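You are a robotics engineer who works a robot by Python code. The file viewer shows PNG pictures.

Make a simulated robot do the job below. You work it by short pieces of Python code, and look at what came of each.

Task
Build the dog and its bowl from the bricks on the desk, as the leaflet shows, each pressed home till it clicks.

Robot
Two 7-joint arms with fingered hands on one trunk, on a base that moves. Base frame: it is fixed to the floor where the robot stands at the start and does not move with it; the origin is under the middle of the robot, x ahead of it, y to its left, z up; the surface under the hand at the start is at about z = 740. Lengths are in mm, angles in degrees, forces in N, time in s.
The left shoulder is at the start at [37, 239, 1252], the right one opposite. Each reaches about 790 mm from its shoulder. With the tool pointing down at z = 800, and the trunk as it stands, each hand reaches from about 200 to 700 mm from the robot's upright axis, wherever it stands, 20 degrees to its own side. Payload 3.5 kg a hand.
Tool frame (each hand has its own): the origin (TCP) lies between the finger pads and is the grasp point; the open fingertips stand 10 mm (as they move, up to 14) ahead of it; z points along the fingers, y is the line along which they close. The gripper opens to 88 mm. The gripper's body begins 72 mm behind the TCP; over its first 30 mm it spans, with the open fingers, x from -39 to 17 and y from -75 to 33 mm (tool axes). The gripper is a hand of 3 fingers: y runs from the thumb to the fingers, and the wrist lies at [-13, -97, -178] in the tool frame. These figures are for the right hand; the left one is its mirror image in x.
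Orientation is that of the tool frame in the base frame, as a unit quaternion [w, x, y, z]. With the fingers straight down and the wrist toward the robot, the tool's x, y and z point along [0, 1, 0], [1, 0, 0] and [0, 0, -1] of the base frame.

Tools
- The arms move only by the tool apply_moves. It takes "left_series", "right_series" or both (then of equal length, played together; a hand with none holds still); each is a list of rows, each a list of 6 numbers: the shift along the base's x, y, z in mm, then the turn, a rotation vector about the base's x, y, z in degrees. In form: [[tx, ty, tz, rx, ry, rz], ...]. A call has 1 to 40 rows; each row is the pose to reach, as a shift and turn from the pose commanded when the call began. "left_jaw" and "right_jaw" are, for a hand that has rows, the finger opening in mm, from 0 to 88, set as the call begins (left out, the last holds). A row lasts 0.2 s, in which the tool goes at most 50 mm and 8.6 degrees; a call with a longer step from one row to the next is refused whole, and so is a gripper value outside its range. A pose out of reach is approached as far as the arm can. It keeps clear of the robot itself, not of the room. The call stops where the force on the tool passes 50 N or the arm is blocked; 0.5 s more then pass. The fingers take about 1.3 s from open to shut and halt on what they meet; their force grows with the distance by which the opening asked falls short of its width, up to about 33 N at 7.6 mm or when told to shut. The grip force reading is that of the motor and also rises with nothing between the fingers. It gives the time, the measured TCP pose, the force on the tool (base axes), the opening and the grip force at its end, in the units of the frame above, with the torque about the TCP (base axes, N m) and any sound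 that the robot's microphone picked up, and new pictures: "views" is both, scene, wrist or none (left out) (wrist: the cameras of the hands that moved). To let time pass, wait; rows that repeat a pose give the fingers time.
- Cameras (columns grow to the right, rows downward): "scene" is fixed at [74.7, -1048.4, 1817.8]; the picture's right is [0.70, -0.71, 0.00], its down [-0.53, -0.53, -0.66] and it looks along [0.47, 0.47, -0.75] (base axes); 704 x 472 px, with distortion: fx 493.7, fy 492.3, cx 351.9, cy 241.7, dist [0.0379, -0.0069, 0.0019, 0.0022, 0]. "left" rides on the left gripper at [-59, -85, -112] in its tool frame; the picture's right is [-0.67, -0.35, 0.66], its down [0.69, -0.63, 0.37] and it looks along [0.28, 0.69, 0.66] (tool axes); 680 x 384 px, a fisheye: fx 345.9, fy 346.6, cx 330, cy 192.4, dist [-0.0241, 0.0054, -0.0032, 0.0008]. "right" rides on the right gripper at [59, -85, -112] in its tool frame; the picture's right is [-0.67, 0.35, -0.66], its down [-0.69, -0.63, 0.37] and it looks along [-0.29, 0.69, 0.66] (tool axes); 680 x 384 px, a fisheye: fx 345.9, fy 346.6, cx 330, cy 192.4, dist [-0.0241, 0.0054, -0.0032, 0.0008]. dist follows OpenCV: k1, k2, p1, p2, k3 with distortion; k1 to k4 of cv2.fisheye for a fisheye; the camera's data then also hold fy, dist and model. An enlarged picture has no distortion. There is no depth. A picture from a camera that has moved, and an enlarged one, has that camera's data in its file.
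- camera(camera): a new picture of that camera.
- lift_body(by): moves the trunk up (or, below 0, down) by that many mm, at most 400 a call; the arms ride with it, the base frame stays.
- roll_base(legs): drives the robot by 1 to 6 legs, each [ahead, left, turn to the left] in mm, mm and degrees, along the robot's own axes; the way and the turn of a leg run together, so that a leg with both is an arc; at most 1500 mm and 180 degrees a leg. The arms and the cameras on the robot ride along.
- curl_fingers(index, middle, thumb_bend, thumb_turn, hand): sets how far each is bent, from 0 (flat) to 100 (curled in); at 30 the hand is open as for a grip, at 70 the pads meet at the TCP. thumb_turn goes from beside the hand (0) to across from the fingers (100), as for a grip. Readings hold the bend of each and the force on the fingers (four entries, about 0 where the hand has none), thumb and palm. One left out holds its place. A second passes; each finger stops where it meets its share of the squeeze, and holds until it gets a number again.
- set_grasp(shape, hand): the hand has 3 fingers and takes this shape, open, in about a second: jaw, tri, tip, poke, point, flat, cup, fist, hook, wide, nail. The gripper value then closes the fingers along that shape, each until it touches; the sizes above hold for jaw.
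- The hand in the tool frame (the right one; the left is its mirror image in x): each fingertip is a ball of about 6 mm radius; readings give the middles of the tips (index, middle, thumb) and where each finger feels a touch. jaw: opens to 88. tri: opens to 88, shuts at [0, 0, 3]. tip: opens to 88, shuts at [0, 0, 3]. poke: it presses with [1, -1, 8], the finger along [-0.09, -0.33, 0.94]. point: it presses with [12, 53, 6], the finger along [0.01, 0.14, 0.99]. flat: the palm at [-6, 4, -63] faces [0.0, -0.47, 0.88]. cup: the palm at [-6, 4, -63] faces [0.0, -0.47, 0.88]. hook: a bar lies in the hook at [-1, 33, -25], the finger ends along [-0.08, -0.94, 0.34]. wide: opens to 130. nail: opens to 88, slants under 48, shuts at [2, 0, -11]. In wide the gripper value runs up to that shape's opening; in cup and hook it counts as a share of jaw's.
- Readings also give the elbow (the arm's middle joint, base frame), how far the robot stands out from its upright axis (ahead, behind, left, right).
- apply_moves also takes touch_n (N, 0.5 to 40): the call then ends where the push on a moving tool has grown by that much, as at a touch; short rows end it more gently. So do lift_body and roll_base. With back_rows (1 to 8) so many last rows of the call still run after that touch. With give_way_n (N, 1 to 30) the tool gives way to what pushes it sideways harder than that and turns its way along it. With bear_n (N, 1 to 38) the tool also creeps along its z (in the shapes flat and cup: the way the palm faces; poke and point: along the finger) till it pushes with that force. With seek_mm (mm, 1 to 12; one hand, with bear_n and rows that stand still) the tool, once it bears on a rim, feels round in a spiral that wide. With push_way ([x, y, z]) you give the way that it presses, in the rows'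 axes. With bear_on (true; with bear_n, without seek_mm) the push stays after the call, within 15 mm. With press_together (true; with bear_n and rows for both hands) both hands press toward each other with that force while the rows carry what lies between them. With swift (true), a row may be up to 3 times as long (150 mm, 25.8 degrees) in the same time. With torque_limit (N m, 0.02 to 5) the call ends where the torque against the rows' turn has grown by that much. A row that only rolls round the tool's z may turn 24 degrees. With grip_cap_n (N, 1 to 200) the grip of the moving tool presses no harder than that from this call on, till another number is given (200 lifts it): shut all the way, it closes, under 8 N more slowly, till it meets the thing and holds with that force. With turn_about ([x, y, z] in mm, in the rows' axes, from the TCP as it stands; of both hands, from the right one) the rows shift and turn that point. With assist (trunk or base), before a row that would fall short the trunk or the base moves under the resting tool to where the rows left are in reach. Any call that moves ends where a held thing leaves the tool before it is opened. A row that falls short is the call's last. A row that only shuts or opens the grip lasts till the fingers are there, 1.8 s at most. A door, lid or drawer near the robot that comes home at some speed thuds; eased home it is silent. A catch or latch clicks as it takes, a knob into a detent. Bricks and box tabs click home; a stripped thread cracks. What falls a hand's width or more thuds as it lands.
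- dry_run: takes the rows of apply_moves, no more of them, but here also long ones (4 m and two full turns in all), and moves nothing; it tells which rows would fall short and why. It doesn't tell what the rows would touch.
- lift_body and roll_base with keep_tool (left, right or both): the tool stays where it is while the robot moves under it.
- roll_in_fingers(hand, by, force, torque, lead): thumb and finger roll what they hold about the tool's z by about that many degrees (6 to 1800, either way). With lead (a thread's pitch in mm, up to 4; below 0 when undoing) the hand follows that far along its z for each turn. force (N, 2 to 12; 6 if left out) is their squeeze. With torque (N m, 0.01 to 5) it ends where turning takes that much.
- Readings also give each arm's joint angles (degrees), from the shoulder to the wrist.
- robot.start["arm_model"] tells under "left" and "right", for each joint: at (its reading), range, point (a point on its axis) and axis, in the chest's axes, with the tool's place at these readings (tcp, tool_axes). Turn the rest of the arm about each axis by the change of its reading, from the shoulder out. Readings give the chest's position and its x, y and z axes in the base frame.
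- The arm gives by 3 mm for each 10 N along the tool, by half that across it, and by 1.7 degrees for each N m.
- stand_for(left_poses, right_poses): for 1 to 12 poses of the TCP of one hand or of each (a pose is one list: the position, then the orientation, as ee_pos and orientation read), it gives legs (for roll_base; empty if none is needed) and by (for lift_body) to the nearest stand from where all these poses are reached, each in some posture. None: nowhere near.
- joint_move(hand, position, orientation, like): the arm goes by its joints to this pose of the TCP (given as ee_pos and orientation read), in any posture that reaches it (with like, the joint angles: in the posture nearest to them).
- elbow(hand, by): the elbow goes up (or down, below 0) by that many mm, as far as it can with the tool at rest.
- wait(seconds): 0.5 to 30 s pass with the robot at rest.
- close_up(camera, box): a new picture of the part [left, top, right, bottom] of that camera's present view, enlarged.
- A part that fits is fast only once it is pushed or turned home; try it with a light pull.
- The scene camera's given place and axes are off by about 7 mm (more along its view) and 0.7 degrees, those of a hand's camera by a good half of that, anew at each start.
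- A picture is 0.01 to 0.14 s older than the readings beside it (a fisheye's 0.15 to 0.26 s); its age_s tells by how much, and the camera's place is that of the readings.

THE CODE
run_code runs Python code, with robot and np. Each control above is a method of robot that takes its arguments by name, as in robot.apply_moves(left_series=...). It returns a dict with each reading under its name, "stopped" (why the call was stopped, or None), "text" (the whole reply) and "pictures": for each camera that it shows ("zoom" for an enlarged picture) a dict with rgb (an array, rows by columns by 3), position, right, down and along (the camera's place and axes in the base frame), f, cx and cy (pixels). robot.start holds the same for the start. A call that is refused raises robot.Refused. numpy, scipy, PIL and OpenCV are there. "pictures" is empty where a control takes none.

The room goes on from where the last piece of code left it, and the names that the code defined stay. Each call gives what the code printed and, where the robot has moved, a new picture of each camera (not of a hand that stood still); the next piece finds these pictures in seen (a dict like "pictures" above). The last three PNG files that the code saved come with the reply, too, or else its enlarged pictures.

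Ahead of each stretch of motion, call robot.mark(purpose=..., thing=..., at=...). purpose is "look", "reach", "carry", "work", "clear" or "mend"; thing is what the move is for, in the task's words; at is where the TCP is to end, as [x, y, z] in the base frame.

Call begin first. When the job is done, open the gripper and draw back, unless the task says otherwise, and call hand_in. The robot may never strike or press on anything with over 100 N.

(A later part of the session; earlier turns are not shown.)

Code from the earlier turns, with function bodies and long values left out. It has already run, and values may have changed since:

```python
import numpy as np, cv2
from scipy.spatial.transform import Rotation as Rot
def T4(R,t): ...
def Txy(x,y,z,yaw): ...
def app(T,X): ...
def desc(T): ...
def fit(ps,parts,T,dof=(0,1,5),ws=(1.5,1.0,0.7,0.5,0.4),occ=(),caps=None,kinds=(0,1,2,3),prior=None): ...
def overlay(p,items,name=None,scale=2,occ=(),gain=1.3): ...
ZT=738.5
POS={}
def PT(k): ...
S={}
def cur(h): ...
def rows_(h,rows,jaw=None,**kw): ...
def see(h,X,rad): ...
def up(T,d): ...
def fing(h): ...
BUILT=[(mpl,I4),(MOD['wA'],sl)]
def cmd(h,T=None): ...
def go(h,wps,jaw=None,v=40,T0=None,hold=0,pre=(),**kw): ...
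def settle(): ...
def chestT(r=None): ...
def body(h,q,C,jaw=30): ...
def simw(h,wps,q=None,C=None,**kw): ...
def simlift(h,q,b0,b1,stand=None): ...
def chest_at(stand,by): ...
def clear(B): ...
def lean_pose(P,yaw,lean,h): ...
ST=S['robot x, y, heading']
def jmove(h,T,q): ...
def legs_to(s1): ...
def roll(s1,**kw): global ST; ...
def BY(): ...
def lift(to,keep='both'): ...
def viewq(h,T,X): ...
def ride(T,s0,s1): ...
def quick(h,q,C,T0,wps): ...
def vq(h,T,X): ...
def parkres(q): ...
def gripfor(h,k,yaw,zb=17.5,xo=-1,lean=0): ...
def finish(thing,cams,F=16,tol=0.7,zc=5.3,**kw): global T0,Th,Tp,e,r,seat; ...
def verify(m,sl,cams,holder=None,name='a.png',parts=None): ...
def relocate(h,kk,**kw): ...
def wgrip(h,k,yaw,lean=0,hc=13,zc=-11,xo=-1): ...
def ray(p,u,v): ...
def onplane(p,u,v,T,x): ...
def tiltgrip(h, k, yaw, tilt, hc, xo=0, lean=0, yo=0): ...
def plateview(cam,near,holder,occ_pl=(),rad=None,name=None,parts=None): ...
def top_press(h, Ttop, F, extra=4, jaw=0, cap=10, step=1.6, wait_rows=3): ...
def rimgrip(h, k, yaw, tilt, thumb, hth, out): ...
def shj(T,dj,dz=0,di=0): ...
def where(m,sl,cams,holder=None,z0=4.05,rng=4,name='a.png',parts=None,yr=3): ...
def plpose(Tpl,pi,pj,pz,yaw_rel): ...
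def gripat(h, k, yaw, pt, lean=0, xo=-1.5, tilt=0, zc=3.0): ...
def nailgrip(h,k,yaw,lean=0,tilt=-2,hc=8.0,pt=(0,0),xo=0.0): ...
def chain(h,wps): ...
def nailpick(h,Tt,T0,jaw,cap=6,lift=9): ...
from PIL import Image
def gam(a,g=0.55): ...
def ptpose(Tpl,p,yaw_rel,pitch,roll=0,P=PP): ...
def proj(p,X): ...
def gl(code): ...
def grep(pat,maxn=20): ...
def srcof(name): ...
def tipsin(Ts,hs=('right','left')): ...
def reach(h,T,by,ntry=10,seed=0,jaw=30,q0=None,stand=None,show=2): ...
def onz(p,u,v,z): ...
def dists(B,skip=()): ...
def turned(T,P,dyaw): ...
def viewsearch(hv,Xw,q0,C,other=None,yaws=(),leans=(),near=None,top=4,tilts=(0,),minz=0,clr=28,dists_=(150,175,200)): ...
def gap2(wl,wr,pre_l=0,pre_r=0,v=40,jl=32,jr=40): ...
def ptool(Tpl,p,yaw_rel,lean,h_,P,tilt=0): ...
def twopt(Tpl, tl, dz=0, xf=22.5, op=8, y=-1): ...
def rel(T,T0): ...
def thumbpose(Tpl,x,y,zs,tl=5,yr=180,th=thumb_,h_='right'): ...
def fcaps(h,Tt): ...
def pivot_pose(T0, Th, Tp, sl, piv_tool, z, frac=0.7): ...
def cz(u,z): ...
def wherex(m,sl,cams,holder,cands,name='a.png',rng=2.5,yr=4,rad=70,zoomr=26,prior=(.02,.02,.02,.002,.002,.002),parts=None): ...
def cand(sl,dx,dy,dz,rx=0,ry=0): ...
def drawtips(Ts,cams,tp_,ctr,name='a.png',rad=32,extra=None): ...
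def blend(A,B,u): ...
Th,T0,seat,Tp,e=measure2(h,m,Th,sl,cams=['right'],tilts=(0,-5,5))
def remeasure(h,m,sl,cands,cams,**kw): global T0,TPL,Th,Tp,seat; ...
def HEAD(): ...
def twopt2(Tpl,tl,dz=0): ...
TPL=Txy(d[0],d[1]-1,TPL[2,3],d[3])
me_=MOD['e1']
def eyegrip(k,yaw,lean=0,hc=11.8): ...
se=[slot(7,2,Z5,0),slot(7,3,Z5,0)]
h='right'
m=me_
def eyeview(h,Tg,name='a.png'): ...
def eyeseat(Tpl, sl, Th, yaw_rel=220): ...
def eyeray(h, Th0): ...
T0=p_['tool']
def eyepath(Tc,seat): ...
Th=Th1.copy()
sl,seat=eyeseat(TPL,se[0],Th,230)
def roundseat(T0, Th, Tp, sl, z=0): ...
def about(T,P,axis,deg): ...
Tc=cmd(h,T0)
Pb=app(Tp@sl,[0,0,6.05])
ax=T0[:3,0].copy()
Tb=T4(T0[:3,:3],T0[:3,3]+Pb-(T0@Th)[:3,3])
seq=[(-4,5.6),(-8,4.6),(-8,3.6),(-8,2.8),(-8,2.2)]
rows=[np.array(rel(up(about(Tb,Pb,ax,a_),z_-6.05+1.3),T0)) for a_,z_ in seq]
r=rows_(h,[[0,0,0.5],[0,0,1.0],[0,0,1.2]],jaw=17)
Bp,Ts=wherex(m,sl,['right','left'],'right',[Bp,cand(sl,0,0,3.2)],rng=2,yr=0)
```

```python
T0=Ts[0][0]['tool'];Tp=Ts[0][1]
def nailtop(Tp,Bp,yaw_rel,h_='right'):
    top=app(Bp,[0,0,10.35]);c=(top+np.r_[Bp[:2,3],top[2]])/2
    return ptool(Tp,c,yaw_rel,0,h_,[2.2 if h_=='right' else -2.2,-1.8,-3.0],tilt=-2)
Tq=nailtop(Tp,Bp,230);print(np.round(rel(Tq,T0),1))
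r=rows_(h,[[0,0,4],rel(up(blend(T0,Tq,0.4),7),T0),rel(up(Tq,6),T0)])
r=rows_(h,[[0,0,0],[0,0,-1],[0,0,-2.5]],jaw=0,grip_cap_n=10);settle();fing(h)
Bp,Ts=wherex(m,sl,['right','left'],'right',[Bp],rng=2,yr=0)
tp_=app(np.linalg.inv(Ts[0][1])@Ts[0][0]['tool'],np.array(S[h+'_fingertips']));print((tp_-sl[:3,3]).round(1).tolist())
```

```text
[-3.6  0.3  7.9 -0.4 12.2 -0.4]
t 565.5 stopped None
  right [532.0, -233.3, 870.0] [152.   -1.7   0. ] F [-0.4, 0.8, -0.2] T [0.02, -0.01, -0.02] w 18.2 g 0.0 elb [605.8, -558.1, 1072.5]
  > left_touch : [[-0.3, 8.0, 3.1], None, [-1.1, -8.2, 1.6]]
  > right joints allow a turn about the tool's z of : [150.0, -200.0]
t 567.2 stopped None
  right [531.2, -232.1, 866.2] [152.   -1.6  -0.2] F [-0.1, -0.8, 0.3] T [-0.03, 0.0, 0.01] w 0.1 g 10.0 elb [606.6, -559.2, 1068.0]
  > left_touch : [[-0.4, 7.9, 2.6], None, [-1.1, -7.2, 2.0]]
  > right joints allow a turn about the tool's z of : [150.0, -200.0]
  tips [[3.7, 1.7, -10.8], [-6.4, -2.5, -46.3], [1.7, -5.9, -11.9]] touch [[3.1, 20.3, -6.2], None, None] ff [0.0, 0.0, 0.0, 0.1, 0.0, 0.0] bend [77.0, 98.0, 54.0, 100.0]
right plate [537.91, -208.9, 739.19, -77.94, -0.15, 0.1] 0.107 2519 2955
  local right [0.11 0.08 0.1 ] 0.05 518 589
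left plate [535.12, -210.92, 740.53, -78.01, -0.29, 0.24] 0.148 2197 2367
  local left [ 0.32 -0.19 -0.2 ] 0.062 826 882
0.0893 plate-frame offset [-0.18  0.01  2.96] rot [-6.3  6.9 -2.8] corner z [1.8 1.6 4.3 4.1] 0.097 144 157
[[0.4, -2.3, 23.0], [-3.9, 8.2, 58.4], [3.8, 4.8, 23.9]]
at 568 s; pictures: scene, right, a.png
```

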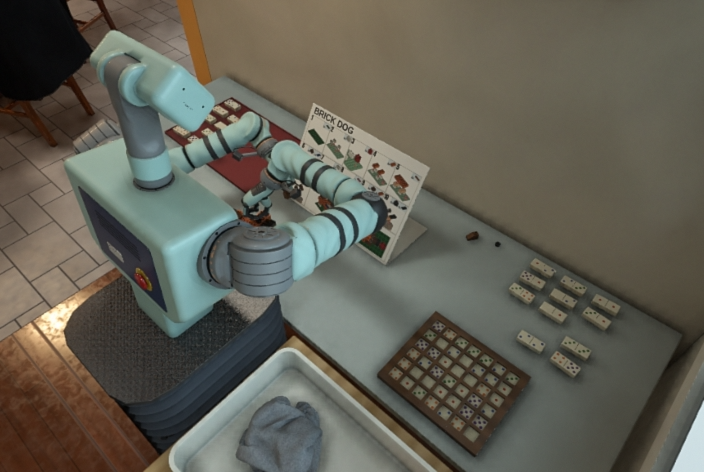

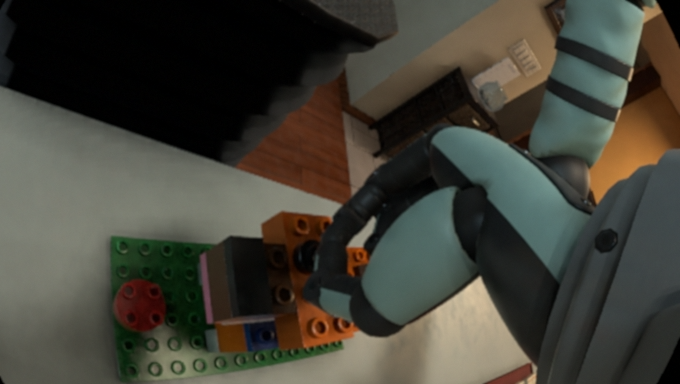

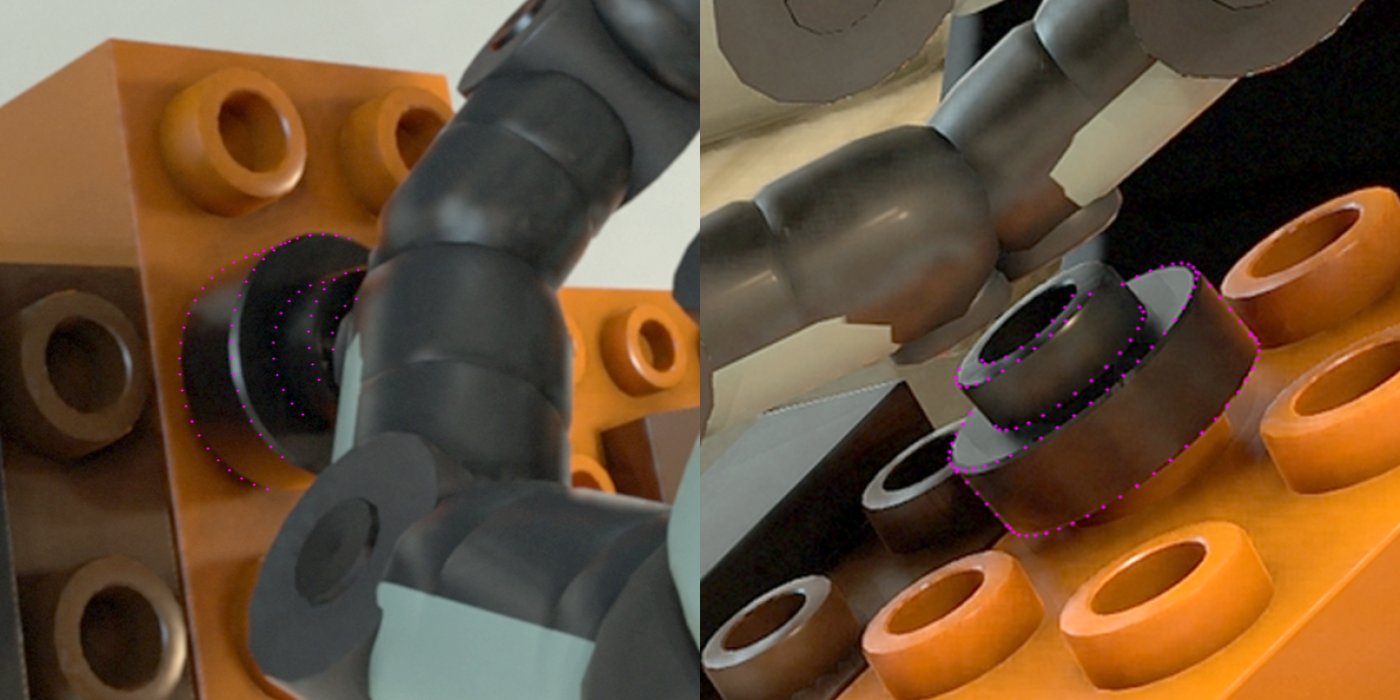

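```python
dxy=Ts[0][1][:3,:3]@np.array([-2.1,-1.5,0])
robot.mark(purpose='work',thing='press home: black round 1x1 (eye)',at=[float(v) for v in cur(h)[:3,3]+dxy-[0,0,5]])
r=rows_(h,[[dxy[0]*.8,dxy[1]*.8,-0.3],[dxy[0],dxy[1],-1.0]]+[[dxy[0],dxy[1],-z] for z in(2.2,3.4,4.6,5.8,7,8.2,9.4)],touch_n=12);print(r.get('heard'));fing(h)
Bp,Ts=wherex(m,sl,['right','left'],'right',[cand(sl,0,0,0),cand(sl,0,0,2)],rng=1.5,yr=0)
```

```text
t 569.8 stopped None
  right [529.8, -231.4, 861.7] [152.   -1.6  -0.2] F [-1.5, -0.4, 8.0] T [-0.04, -0.01, 0.0] w 0.1 g 9.8 elb [601.7, -548.2, 1064.1]
  > left_touch : [[0.0, 7.9, 2.7], None, [-1.1, -8.4, 2.2]]
  > right joints allow a turn about the tool's z of : [150.0, -200.0]
  > heard : click
click
  tips [[3.7, 1.7, -10.8], [-7.0, -2.4, -49.2], [1.7, -5.9, -11.9]] touch [[3.1, 20.3, -6.2], None, None] ff [0.1, 0.0, 0.1, 0.1, 0.1, 0.0] bend [77.0, 100.0, 53.0, 100.0]
right plate [534.47, -210.3, 739.33, -78.0, -0.01, -0.01] 0.107 2396 2849
  local right [0.08 0.09 0.18] 0.067 502 547
left plate [534.83, -211.0, 740.54, -78.06, -0.22, 0.13] 0.154 2171 2353
  local left [ 0.35 -0.13 -0.19] 0.061 787 846
0.0927 plate-frame offset [0.05 0.02 0.09] rot [-0.8  1.6 -2.9] corner z [-0.1 -0.2  0.4  0.2] 0.063 79 89
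0.0808 plate-frame offset [0.03 0.47 0.69] rot [ 3.7  1.6 -5.6] corner z [ 1.4  0.4  1.  -0. ] 0.092 72 104
at 570 s; pictures: scene, right, a.png
```

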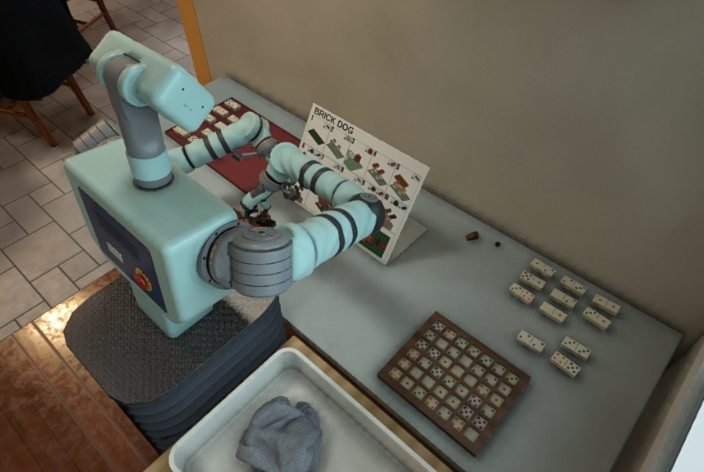

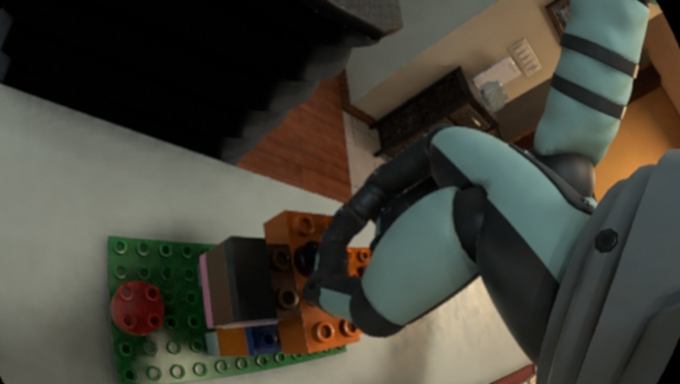

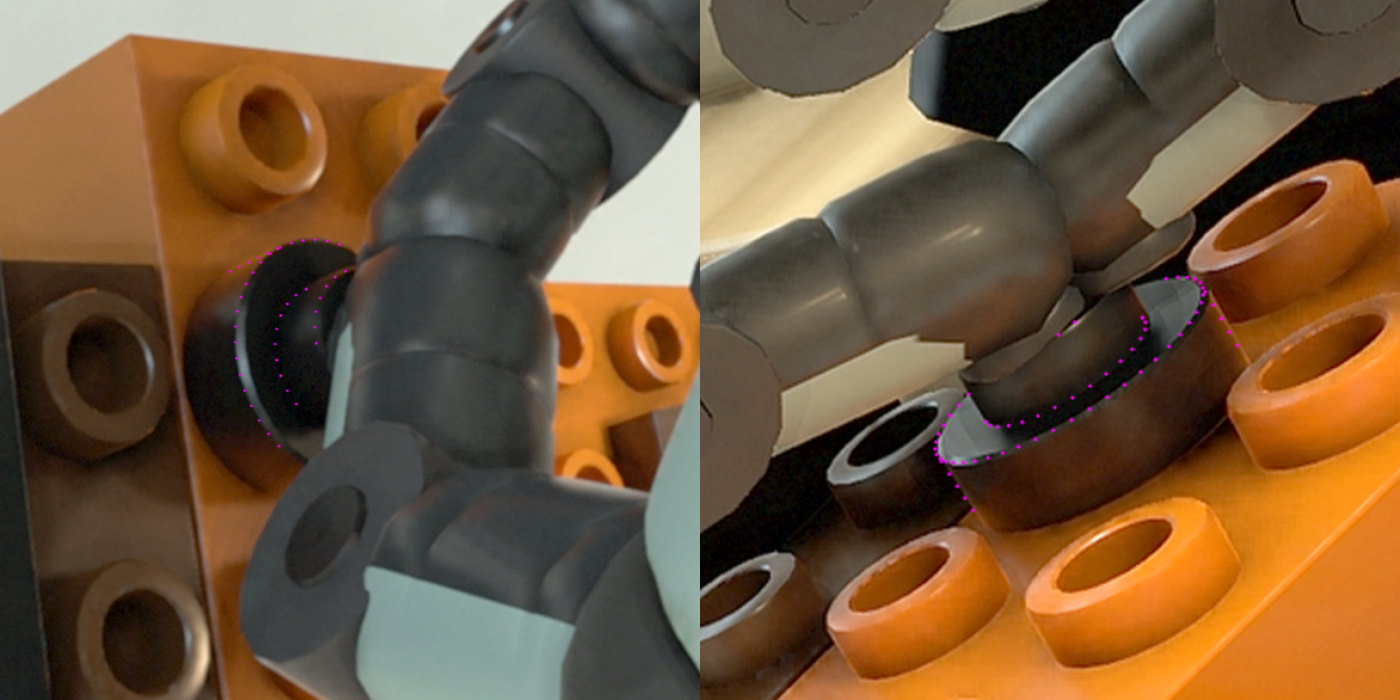

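```python
BUILT.append((me_,se[0]));d=desc(Ts[0][1]);TPL=Txy(d[0],d[1],TPL[2,3],d[3]);SKIP=['e2']
def naileye(k,yaw,lean=0):
    T=lean_pose((0,0,0),yaw,lean,'right');T[:3,:3]=T[:3,:3]@Rot.from_rotvec([np.radians(-2),0,0]).as_matrix();W=PT(k)
    T[:3,3]=app(W,[0,0,8.4])-T[:3,:3]@np.array([2.0,-1.2,-11.0]);return np.linalg.inv(T)@W,T
BYE=-205;CE=chest_at(ST,BYE);Tc=cur(h)
Rm=lean_pose((810,-690,850),10,5,'right')
wr=[up(Tc,20),turned(Tc,(630,-440,900),-60),Rm];q1,_,_=simw(h,wr,jaw=25);chain(h,wr)
q2=simlift(h,q1,-80,BYE);simlift('left',np.array(S['left_joint angles']),-80,BYE)
for yw,ln in((-45,3),(-55,4),(-62,5)):
    Tg,Tt=naileye('e2',yw,ln);print(yw,ln);q3,_,_=simw(h,[up(Tt,34)],q=q2,C=CE,jaw=25);simw(h,[up(Tt,14)],q=q3,C=CE,jaw=25)
print(np.linalg.norm(POS['e2'][:2]-POS['ear2'][:2]))
```

```text
right ikerr 0.1 elbow [ 475. -843. 1132.] wrist [ 720. -735. 1026.] q [ 52.  77. -64.  92.  79. -39.  42.] {'build': (-3, 'finger')}
every row is in reach
right lift ikerr 0.0 elbow [ 473. -864. 1084.] q [ 64. 101. -54. 112.  96. -49.  46.] {}
left lift ikerr 0.0 elbow [478. 101. 848.] q [ 41.  49.  -9. 120. 134. -91. -10.] {'desk': (59, 'upperarm')}
-45 3
right ikerr 0.1 elbow [ 657. -694.  979.] wrist [ 936. -637.  943.] q [ 85.  48. -63.  45.  68. -77.  95.] {'wall': (18, 'finger'), 'ear2': (33, 'finger')}
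right ikerr 0.1 elbow [ 657. -688.  970.] wrist [ 936. -637.  923.] q [ 84.  46. -64.  43.  66. -74.  95.] {'wall': (18, 'finger'), 'ear2': (24, 'finger')}
-55 4
right ikerr 0.1 elbow [ 664. -674.  980.] wrist [ 944. -624.  943.] q [ 87.  44. -64.  40.  68. -83. 105.] {'wall': (22, 'finger'), 'ear2': (31, 'finger')}
right ikerr 0.1 elbow [ 664. -668.  971.] wrist [ 944. -624.  923.] q [ 86.  43. -64.  37.  66. -80. 105.] {'wall': (22, 'finger'), 'ear2': (21, 'finger')}
-62 5
right ikerr 0.1 elbow [ 669. -658.  981.] wrist [ 951. -616.  943.] q [ 88.  41. -64.  35.  68. -86. 112.] {'wall': (21, 'camera'), 'ear2': (30, 'finger')}
right ikerr 0.2 elbow [ 670. -650.  972.] wrist [ 951. -616.  923.] q [ 87.  39. -65.  31.  67. -82. 110.] {'wall': (21, 'camera'), 'ear2': (19, 'finger')}
74.55181084319815
at 570 s; pictures: scene
```

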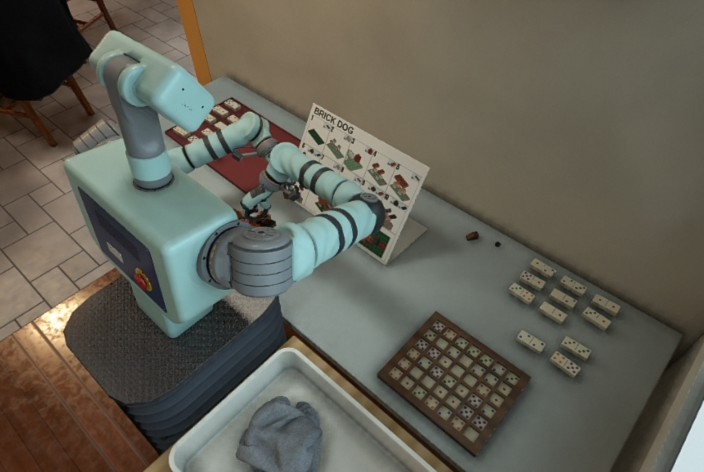

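```python
k='e2';Tg,Tt=naileye('e2',-50,3)
robot.mark(purpose='reach',thing='black round 1x1 (second eye)',at=[float(v) for v in Tt[:3,3]])
r=go(h,wr,v=45)
r=lift(BYE,'both');print(S['left_joint angles'],clear(body('left',np.array(S['left_joint angles']),chestT(),14)[0]))
q3,w_,_=simw(h,[up(Tt,34)],jaw=25);chain(h,[up(Tt,34),up(Tt,0)])
pw=see(h,(1060,-690,750),110);im=pw['rgb'].copy()
for y_ in np.arange(-800,-560,20):
    u=proj(pw,[1034-0.059*y_,y_,ZT]);cv2.circle(im,(int(u[0]),int(u[1])),3,(255,0,0),-1)
Image.fromarray(im).save('a.png')
```

```text
t 575.2 stopped None
  right [809.6, -688.7, 846.7] [10.3  0.   5.4] F [0.1, 0.2, 0.6] T [0.0, 0.01, 0.03] w 0.1 g 10.4 elb [473.5, -846.7, 1131.8]
  > left_touch : [[-0.7, 8.4, 3.5], None, [-0.5, -8.1, 1.6]]
  > right joints allow a turn about the tool's z of : [100.0, 0.0]
t 577.8 stopped None
  right [808.9, -689.4, 848.8] [10.3 -0.1  5.3] F [-0.4, -0.1, 0.8] T [-0.03, -0.02, 0.02] w 0.1 g 9.9 elb [464.4, -864.3, 1088.1]
  left [658.5, -212.0, 867.2] [-87.8 -24.8  -5.3] F [-0.9, -0.2, 0.0] T [0.03, 0.01, -0.01] w 12.2 g 11.7 elb [476.2, 101.3, 850.8]
  > left_touch : [[-0.6, 8.1, 2.8], None, [-0.9, -7.9, 1.3]]
 by -205.0 [305.0, -349.6, 1035.4]
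[40.4, 48.7, -9.0, 119.8, 133.8, -91.5, -10.0] {'leaflet': (105, 'hand'), 'props': (114, 'finger'), 'wall': (308, 'wrist'), 'bin': (358, 'shoulder'), 'cart': (350, 'shoulder'), 'desk': (63, 'upperarm'), 'dice': (489, 'finger'), 'domR': (622, 'finger'), 'tray': (120, 'forearm'), 'ear2': (502, 'finger'), 'build': (74, 'finger')}
right ikerr 0.1 elbow [ 660. -677.  982.] wrist [ 941. -629.  943.] q [ 86.  44. -63.  39.  67. -79.  99.] {'wall': (20, 'finger'), 'ear2': (32, 'finger')}
every row is in reach
at 578 s; pictures: scene, right, a.png
```

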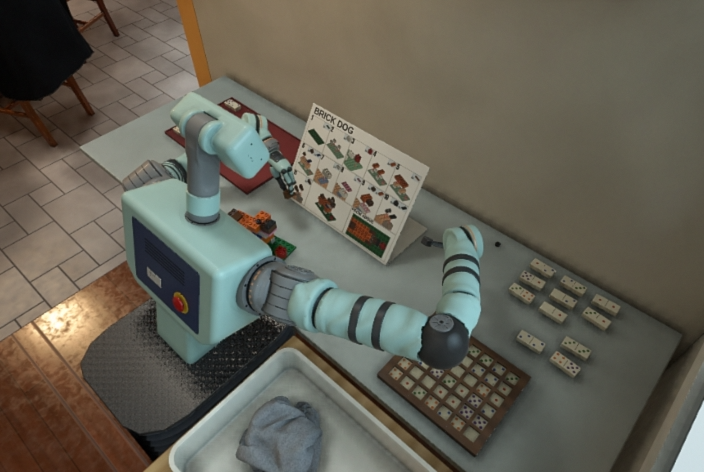

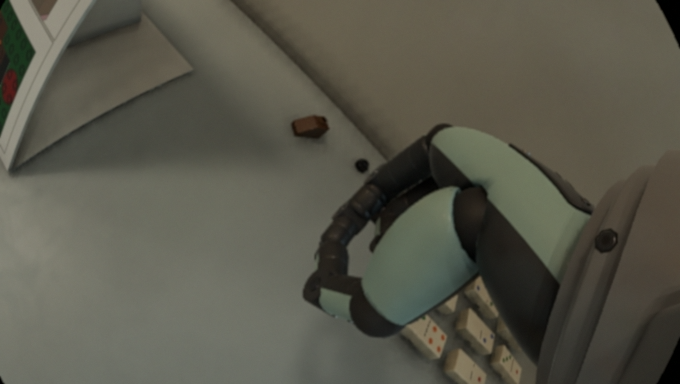

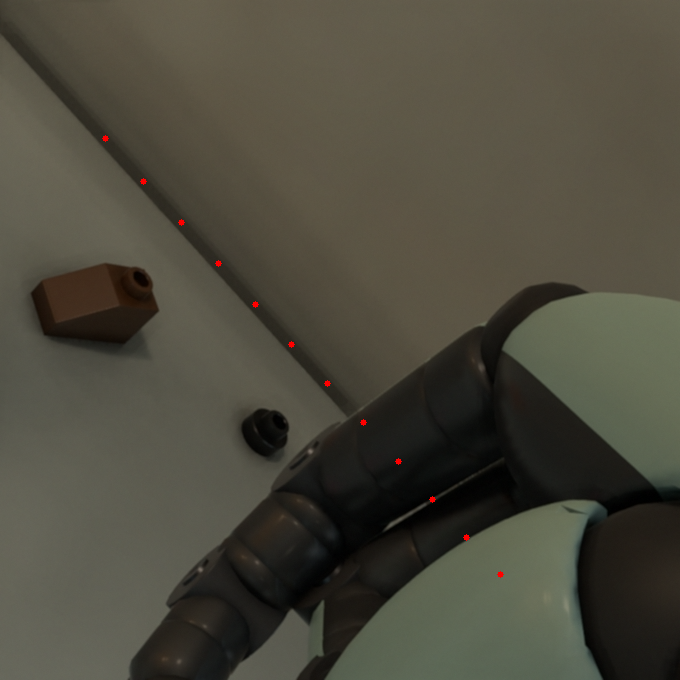

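```python
r=go(h,[T4(blend(cur(h),Tt,0.6)[:3,:3],(950,-700,805)),up(Tt,26)],jaw=25,v=38);settle();fing(h)
Th,p_=eyeview(h,np.linalg.inv(cur(h))@PT('e2'))
We=p_['tool']@Th;T0=p_['tool'];Tt=T0.copy();Tt[:3,3]=app(We,[0,0,8.4])-Tt[:3,:3]@np.array([2.0,-1.2,-11.0]);print(np.round(rel(Tt,T0),1))
```

```text
t 580.7 stopped None
  right [1026.3, -694.5, 761.7] [-50.2  -2.    2.9] F [0.8, 0.2, -0.4] T [0.0, 0.0, -0.02] w 24.6 g 0.1 elb [657.6, -675.8, 974.6]
  > left_touch : [[-1.6, 7.9, 3.2], None, [-1.5, -7.7, 1.6]]
  > right joints allow a turn about the tool's z of : [10.0, -70.0]
  tips [[1.8, 19.4, -9.7], [-7.7, -3.3, -40.3], [2.0, -19.1, -10.6]] touch [[3.1, 20.3, -6.2], None, None] ff [0.0, 0.0, 0.0, 0.0, 0.0, 0.0] bend [70.0, 93.0, 50.0, 100.0]
eye [1022.  -693.8  737.1] in tool [-4.98 -4.33 24.94] 0.075 45 71 tips z [35.8 35.3]
[ -5.2  -1.8 -27.9   0.    0.    0. ]
at 581 s; pictures: scene, right, a.png
```

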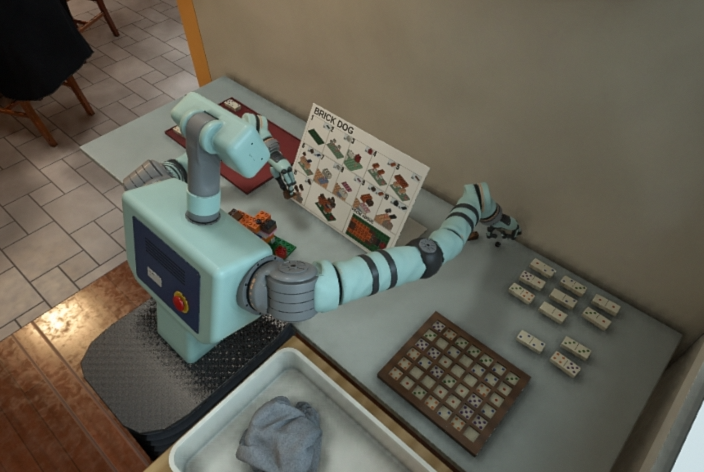

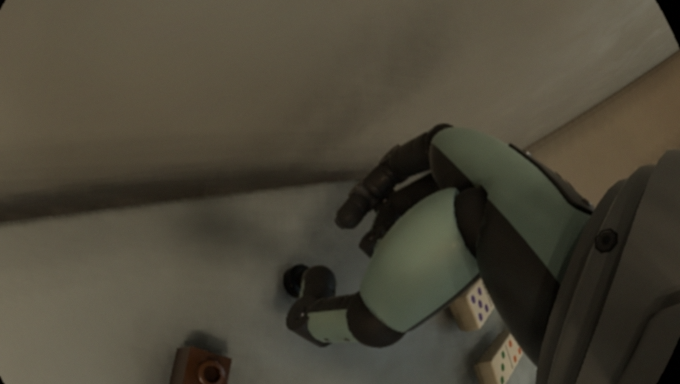

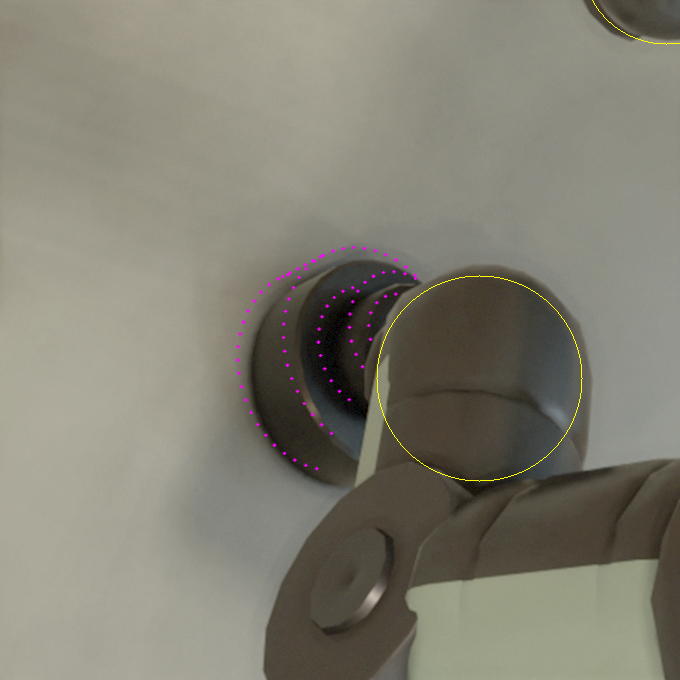

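```python
print(desc(cur('right')),POS.get('e2'),desc(PT('e2')))
Tg,Tt=naileye('e2',-50,3);print(desc(Tt),Tg[:3,3])
p=see('right',app(PT('e2'),[0,0,6]),30)
p2=dict(p);p2['rgb']=gam(p['rgb'],.6).copy()
from PIL import Image
Image.fromarray(p2['rgb']).save('b.png')
overlay(p2,[(me_,PT('e2'))],'a.png',1)
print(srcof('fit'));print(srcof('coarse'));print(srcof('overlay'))
```

```text
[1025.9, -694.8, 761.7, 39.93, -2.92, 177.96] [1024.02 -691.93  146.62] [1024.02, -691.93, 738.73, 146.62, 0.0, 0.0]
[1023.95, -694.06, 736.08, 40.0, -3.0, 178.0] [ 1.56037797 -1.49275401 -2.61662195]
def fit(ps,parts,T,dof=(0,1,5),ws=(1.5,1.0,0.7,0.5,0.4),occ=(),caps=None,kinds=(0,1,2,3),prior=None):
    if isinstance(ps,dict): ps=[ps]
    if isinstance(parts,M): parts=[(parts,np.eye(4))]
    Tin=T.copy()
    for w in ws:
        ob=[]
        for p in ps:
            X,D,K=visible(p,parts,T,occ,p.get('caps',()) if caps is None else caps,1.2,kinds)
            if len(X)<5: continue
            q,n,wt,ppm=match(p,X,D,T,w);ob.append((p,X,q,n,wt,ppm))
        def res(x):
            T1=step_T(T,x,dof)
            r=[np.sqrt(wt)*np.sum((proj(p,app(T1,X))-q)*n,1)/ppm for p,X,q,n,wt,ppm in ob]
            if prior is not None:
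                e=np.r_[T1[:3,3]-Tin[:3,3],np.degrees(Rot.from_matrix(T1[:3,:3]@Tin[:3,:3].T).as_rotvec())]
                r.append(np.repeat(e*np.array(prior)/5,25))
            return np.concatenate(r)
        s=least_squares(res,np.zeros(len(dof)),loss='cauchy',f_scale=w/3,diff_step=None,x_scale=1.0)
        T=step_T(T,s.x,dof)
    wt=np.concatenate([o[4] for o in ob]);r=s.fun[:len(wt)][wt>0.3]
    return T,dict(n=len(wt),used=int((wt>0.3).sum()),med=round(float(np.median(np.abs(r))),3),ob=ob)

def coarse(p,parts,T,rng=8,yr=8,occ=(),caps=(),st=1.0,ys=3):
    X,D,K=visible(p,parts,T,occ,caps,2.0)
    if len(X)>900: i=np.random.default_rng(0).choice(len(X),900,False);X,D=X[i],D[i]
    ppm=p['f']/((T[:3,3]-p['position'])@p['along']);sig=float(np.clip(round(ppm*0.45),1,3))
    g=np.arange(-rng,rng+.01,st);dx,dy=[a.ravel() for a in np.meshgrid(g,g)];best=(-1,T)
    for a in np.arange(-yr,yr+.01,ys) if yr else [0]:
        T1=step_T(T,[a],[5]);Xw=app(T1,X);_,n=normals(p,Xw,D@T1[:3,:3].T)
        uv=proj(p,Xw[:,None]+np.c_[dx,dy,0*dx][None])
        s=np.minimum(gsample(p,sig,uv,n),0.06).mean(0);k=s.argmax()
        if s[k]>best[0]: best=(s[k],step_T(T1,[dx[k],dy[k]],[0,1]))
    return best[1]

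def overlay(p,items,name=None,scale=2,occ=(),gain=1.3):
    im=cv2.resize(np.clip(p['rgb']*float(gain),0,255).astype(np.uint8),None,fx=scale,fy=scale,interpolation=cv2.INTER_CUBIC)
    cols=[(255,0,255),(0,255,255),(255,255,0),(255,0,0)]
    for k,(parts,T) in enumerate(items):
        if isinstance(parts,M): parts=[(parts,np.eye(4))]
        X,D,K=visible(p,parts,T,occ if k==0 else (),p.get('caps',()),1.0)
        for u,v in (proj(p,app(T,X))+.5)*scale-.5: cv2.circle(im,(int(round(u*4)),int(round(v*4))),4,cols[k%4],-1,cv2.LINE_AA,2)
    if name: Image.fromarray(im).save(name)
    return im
at 581 s; pictures: b.png, a.png
```

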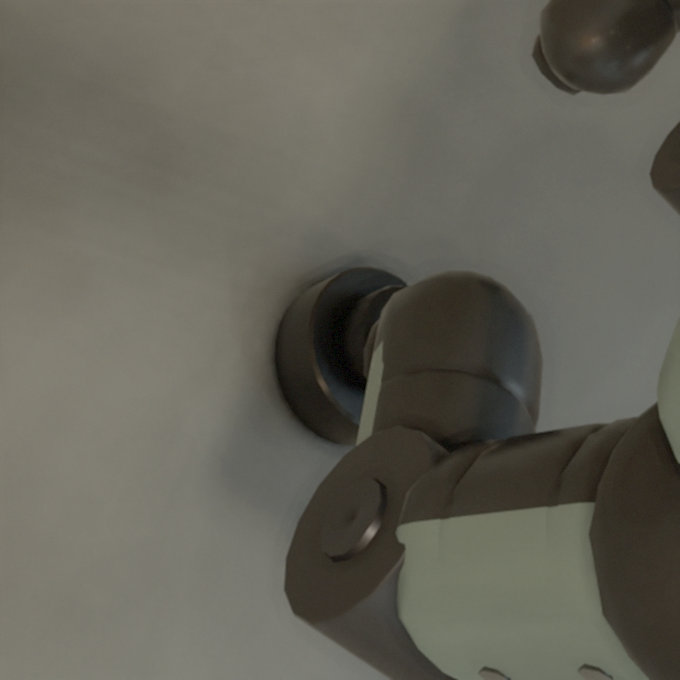

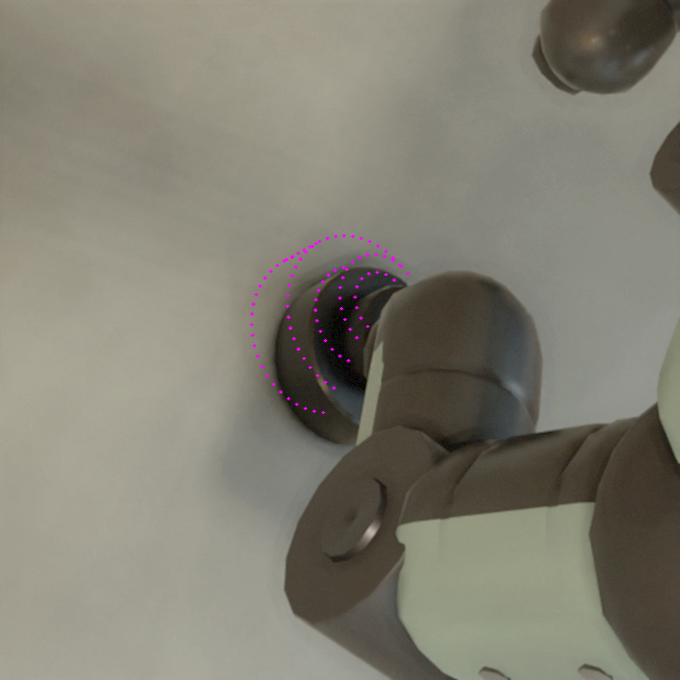

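```python
p['caps']=[(c_,r_-0.3) for c_,r_ in p['caps']]
W=PT('e2');u=proj(p,W[:3,3])+np.array([25,30])
d_=p['along']+p['right']*(u[0]-p['cx'])/p['f']+p['down']*(u[1]-p['cy'])/p['f'];X=p['position']+d_*(W[2,3]-p['position'][2])/d_[2]
W1=W.copy();W1[:3,3]=X
T,inf=fit(p,me_,W1,dof=(0,1),ws=(1,.7,.5,.4,.3))
print(X,T[:3,3],inf['med'],inf['used'],inf['n'])
T3,inf=fit(p,me_,T,dof=(0,1,2),ws=(.7,.5,.4,.3));print(T3[:3,3],inf['med'])
overlay(p2,[(me_,T)],'a.png',1)
print('tool',p['tool'][:3,3],cur('right')[:3,3])
E2=T.copy()
```

```text
[1020.58135654 -693.72662838  738.72548736] [1020.57234506 -693.11241445  738.72548736] 0.066 49 58
[1020.50374201 -692.73131934  739.23711039] 0.073
tool [1027.05404226 -694.05593891  762.35014571] [1025.9 -694.8  761.7]
at 581 s; pictures: a.png
```

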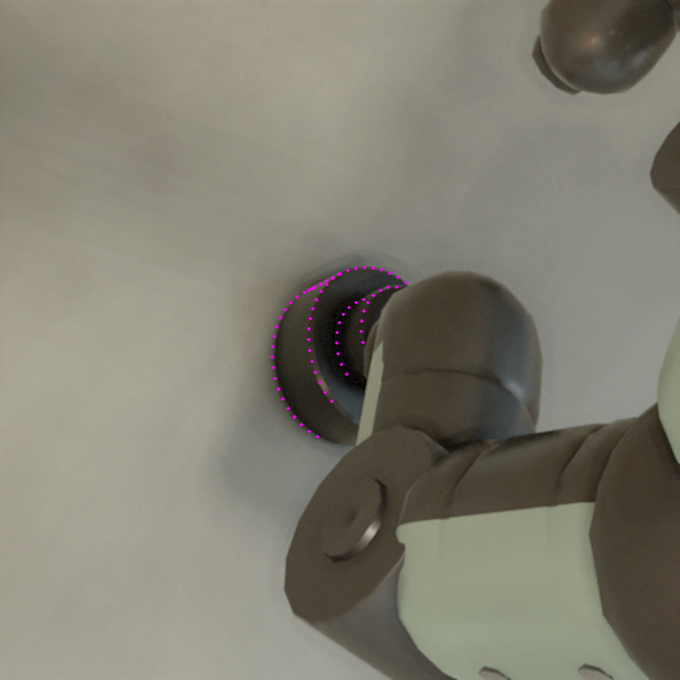

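```python
POS['e2']=np.array([1020.55,-692.95,146.62])
Tg,Tt=naileye('e2',-50,3);print(desc(Tt))
robot.mark(purpose='reach',thing='second eye',at=[float(v) for v in Tt[:3,3].round()])
go('right',[up(Tt,15),up(Tt,4)],v=8,T0=p['tool'],hold=1)
print(desc(cur('right')),S['right_ft_force'])
Th,p=eyeview('right',np.linalg.inv(cur('right'))@PT('e2'))
```

```text
[1020.48, -695.08, 736.08, 40.0, -3.0, 178.0]
t 582.5 stopped None
  right [1017.0, -695.8, 740.0] [-50.2  -2.    2.9] F [-0.3, -0.7, -0.2] T [0.0, 0.02, 0.0] w 24.6 g 0.1 elb [653.2, -686.3, 965.1]
  > left_touch : [[-1.4, 8.0, 3.1], None, [-2.5, -7.7, 2.3]]
  > right joints allow a turn about the tool's z of : [10.0, -80.0]
[1017.0, -695.8, 740.0, 39.93, -2.92, 177.96] [-0.3, -0.7, -0.2]
eye [1020.8 -693.1  737.3] in tool [ 2.91 -1.14  1.15] 0.076 92 104 tips z [11.5 11. ]
at 583 s; pictures: scene, right, a.png
```

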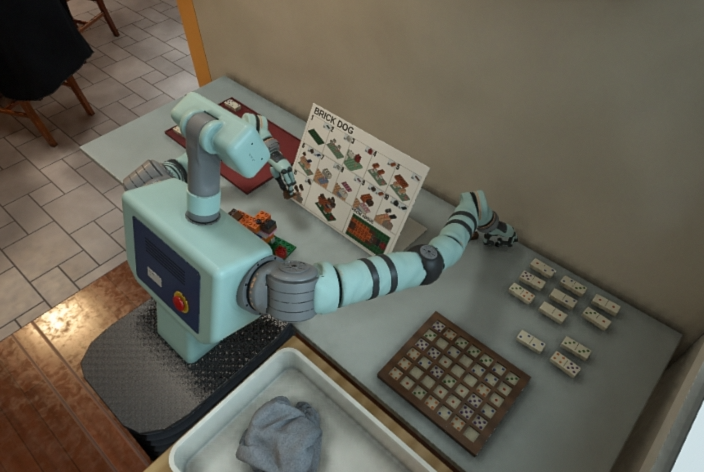

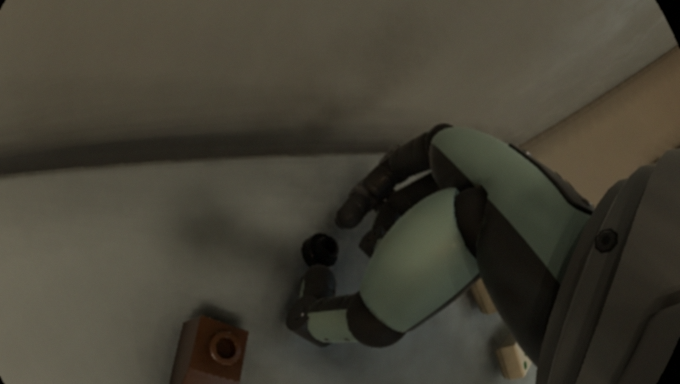

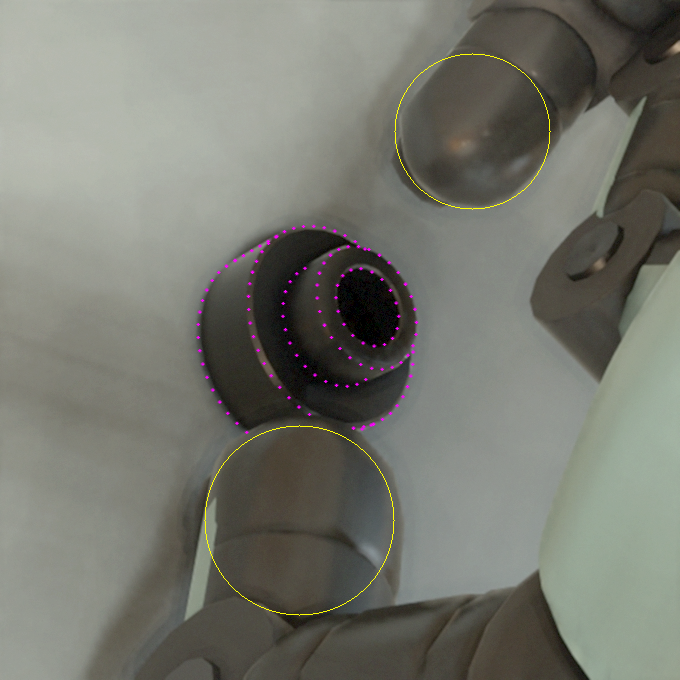

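```python
print(desc(p['tool']),desc(cur('right')))
r=robot.camera(camera='right');print(r['text'][:1500])
print(S['right_fingertips'])
```

```text
[1019.25, -695.89, 738.31, 39.9, -2.77, 178.07] [1017.0, -695.8, 740.0, 39.93, -2.92, 177.96]
taken
[[1.8, 19.4, -9.7], [-7.7, -3.3, -40.3], [2.0, -19.1, -10.6]]
at 583 s; pictures: none, as the robot has not moved
```

```python
rows_('right',[[0.9,1.25,-0.5],[0.9,1.25,-1.5],[0.9,1.25,-2.5],[0.9,1.25,-3.5],[0.9,1.25,-4.5],[0.9,1.25,-5.5],[0.9,1.25,-6.5]],touch_n=2.5)
Th,p=eyeview('right',np.linalg.inv(cur('right'))@PT('e2'));print(desc(p['tool']))
```

```text
t 584.5 stopped stopped in row 7 (right hand): the force on the tool changed by as much as was asked; the commanded pose now lies on the row's line, as far along as the tool got
  right [1018.3, -693.3, 735.1] [-50.3  -2.    2.8] F [0.1, 0.1, 0.4] T [0.0, -0.01, -0.02] w 25.0 g 0.0 elb [656.3, -682.9, 968.2]
  > left_touch : [[-2.0, 7.8, 3.1], None, [-2.0, -8.3, 2.3]]
  > right_touch : [None, None, [0.2, -18.9, -4.8]]
  > right joints allow a turn about the tool's z of : [10.0, -70.0]
  > stopped in row 7 (right hand) : the force on the tool changed by as much as was asked; the commanded pose now lies on the row's line, as far along as the tool got
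eye [1020.9 -694.6  738.7] in tool [ 0.07  0.49 -2.07] 0.097 98 105 tips z [8.4 9.4]
[1020.65, -694.24, 736.58, 39.91, -2.85, 178.1]
at 584 s; pictures: scene, right, a.png
```

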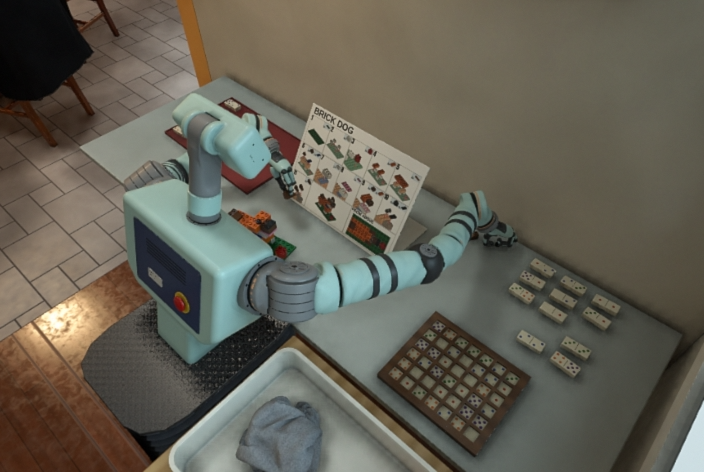

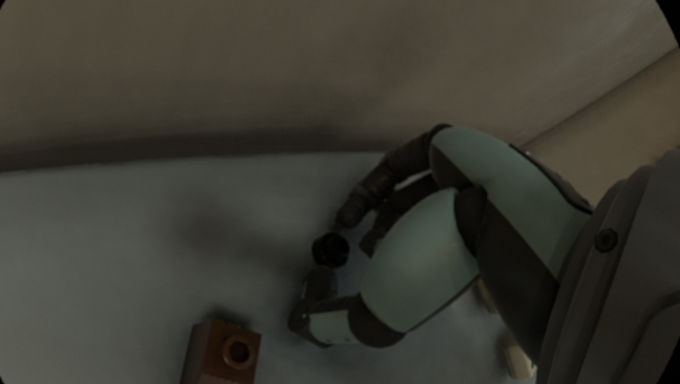

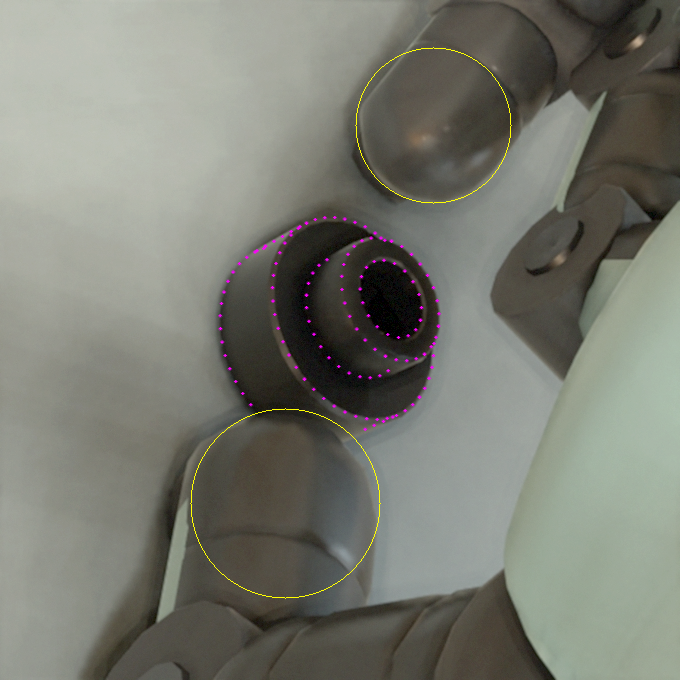

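```python
Th,p=eyeview('right',Th);print(desc(p['tool']),p.get('age_s'),S['right_fingertips'])
```

```text
eye [1020.7 -694.   739.2] in tool [ 0.3  -0.03 -2.62] 0.098 98 105 tips z [7.8 8.9]
[1020.65, -694.24, 736.58, 39.91, -2.85, 178.1] 0.174 [[1.8, 19.4, -9.7], [-7.7, -3.3, -40.3], [1.4, -18.1, -12.1]]
at 584 s; pictures: a.png
```

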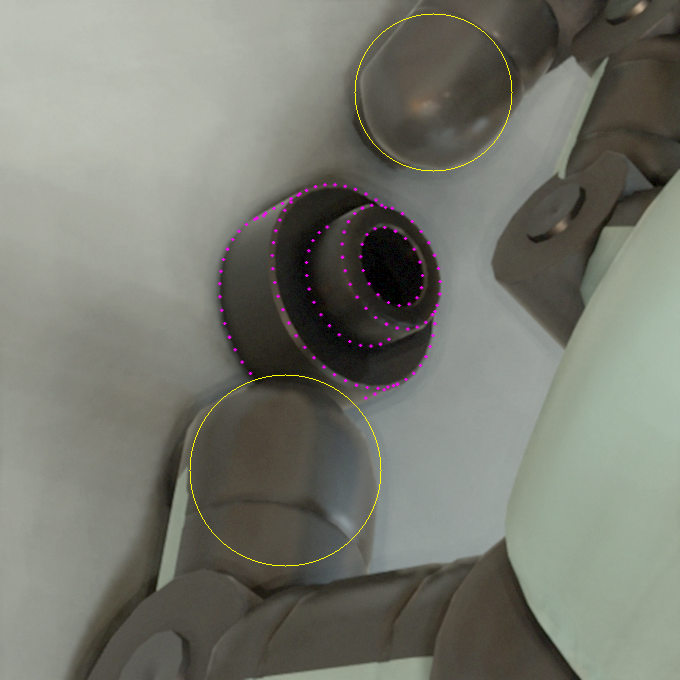

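```python
rows_('right',[[-0.95,-0.8,0.2]])
rows_('right',[[0,0,0]]*2,jaw=0,grip_cap_n=4,bear_n=3)
print(S['right_fingertips'])
Th,im=eyeray('right',Txy(1.7,-0.5,0,0)@T4(Th[:3,:3],[0,0,-2.6]));Image.fromarray(im).save('a.png')
```

```text
t 585.0 stopped None
  right [1018.3, -694.1, 736.4] [-50.2  -1.9   3. ] F [0.2, 0.1, 0.6] T [-0.01, -0.03, 0.01] w 26.0 g 0.0 elb [657.0, -684.8, 965.2]
  > left_touch : [[-2.4, 8.1, 3.4], None, [-1.8, -7.0, 1.9]]
  > right joints allow a turn about the tool's z of : [10.0, -70.0]
t 586.9 stopped None
  right [1017.8, -694.0, 735.1] [-50.2  -1.9   3. ] F [-1.0, 0.7, 2.8] T [-0.01, -0.04, -0.01] w 11.7 g 3.9 elb [655.0, -683.7, 964.8]
  > left_mean force : [-0.57, 0.27, -0.1]
  > left_touch : [[-1.7, 6.9, 2.9], None, [-3.2, -9.0, 2.0]]
  > right_mean force : [0.3, -0.12, 3.46]
  > right_touch : [[2.6, 5.9, -9.2], None, [2.0, -9.4, -10.0]]
  > right joints allow a turn about the tool's z of : [10.0, -70.0]
[[3.4, 9.9, -10.7], [-8.2, -3.1, -45.5], [1.7, -14.2, -11.7]]
t 586.9 eye in tool [ 3.83 -1.01 -4.02] axis [ 0.03  0.06 -1.  ] on y=0: [ 3.43  0.   -7.03] 0.062 79 87 w 11.7
at 587 s; pictures: scene, right, a.png
```

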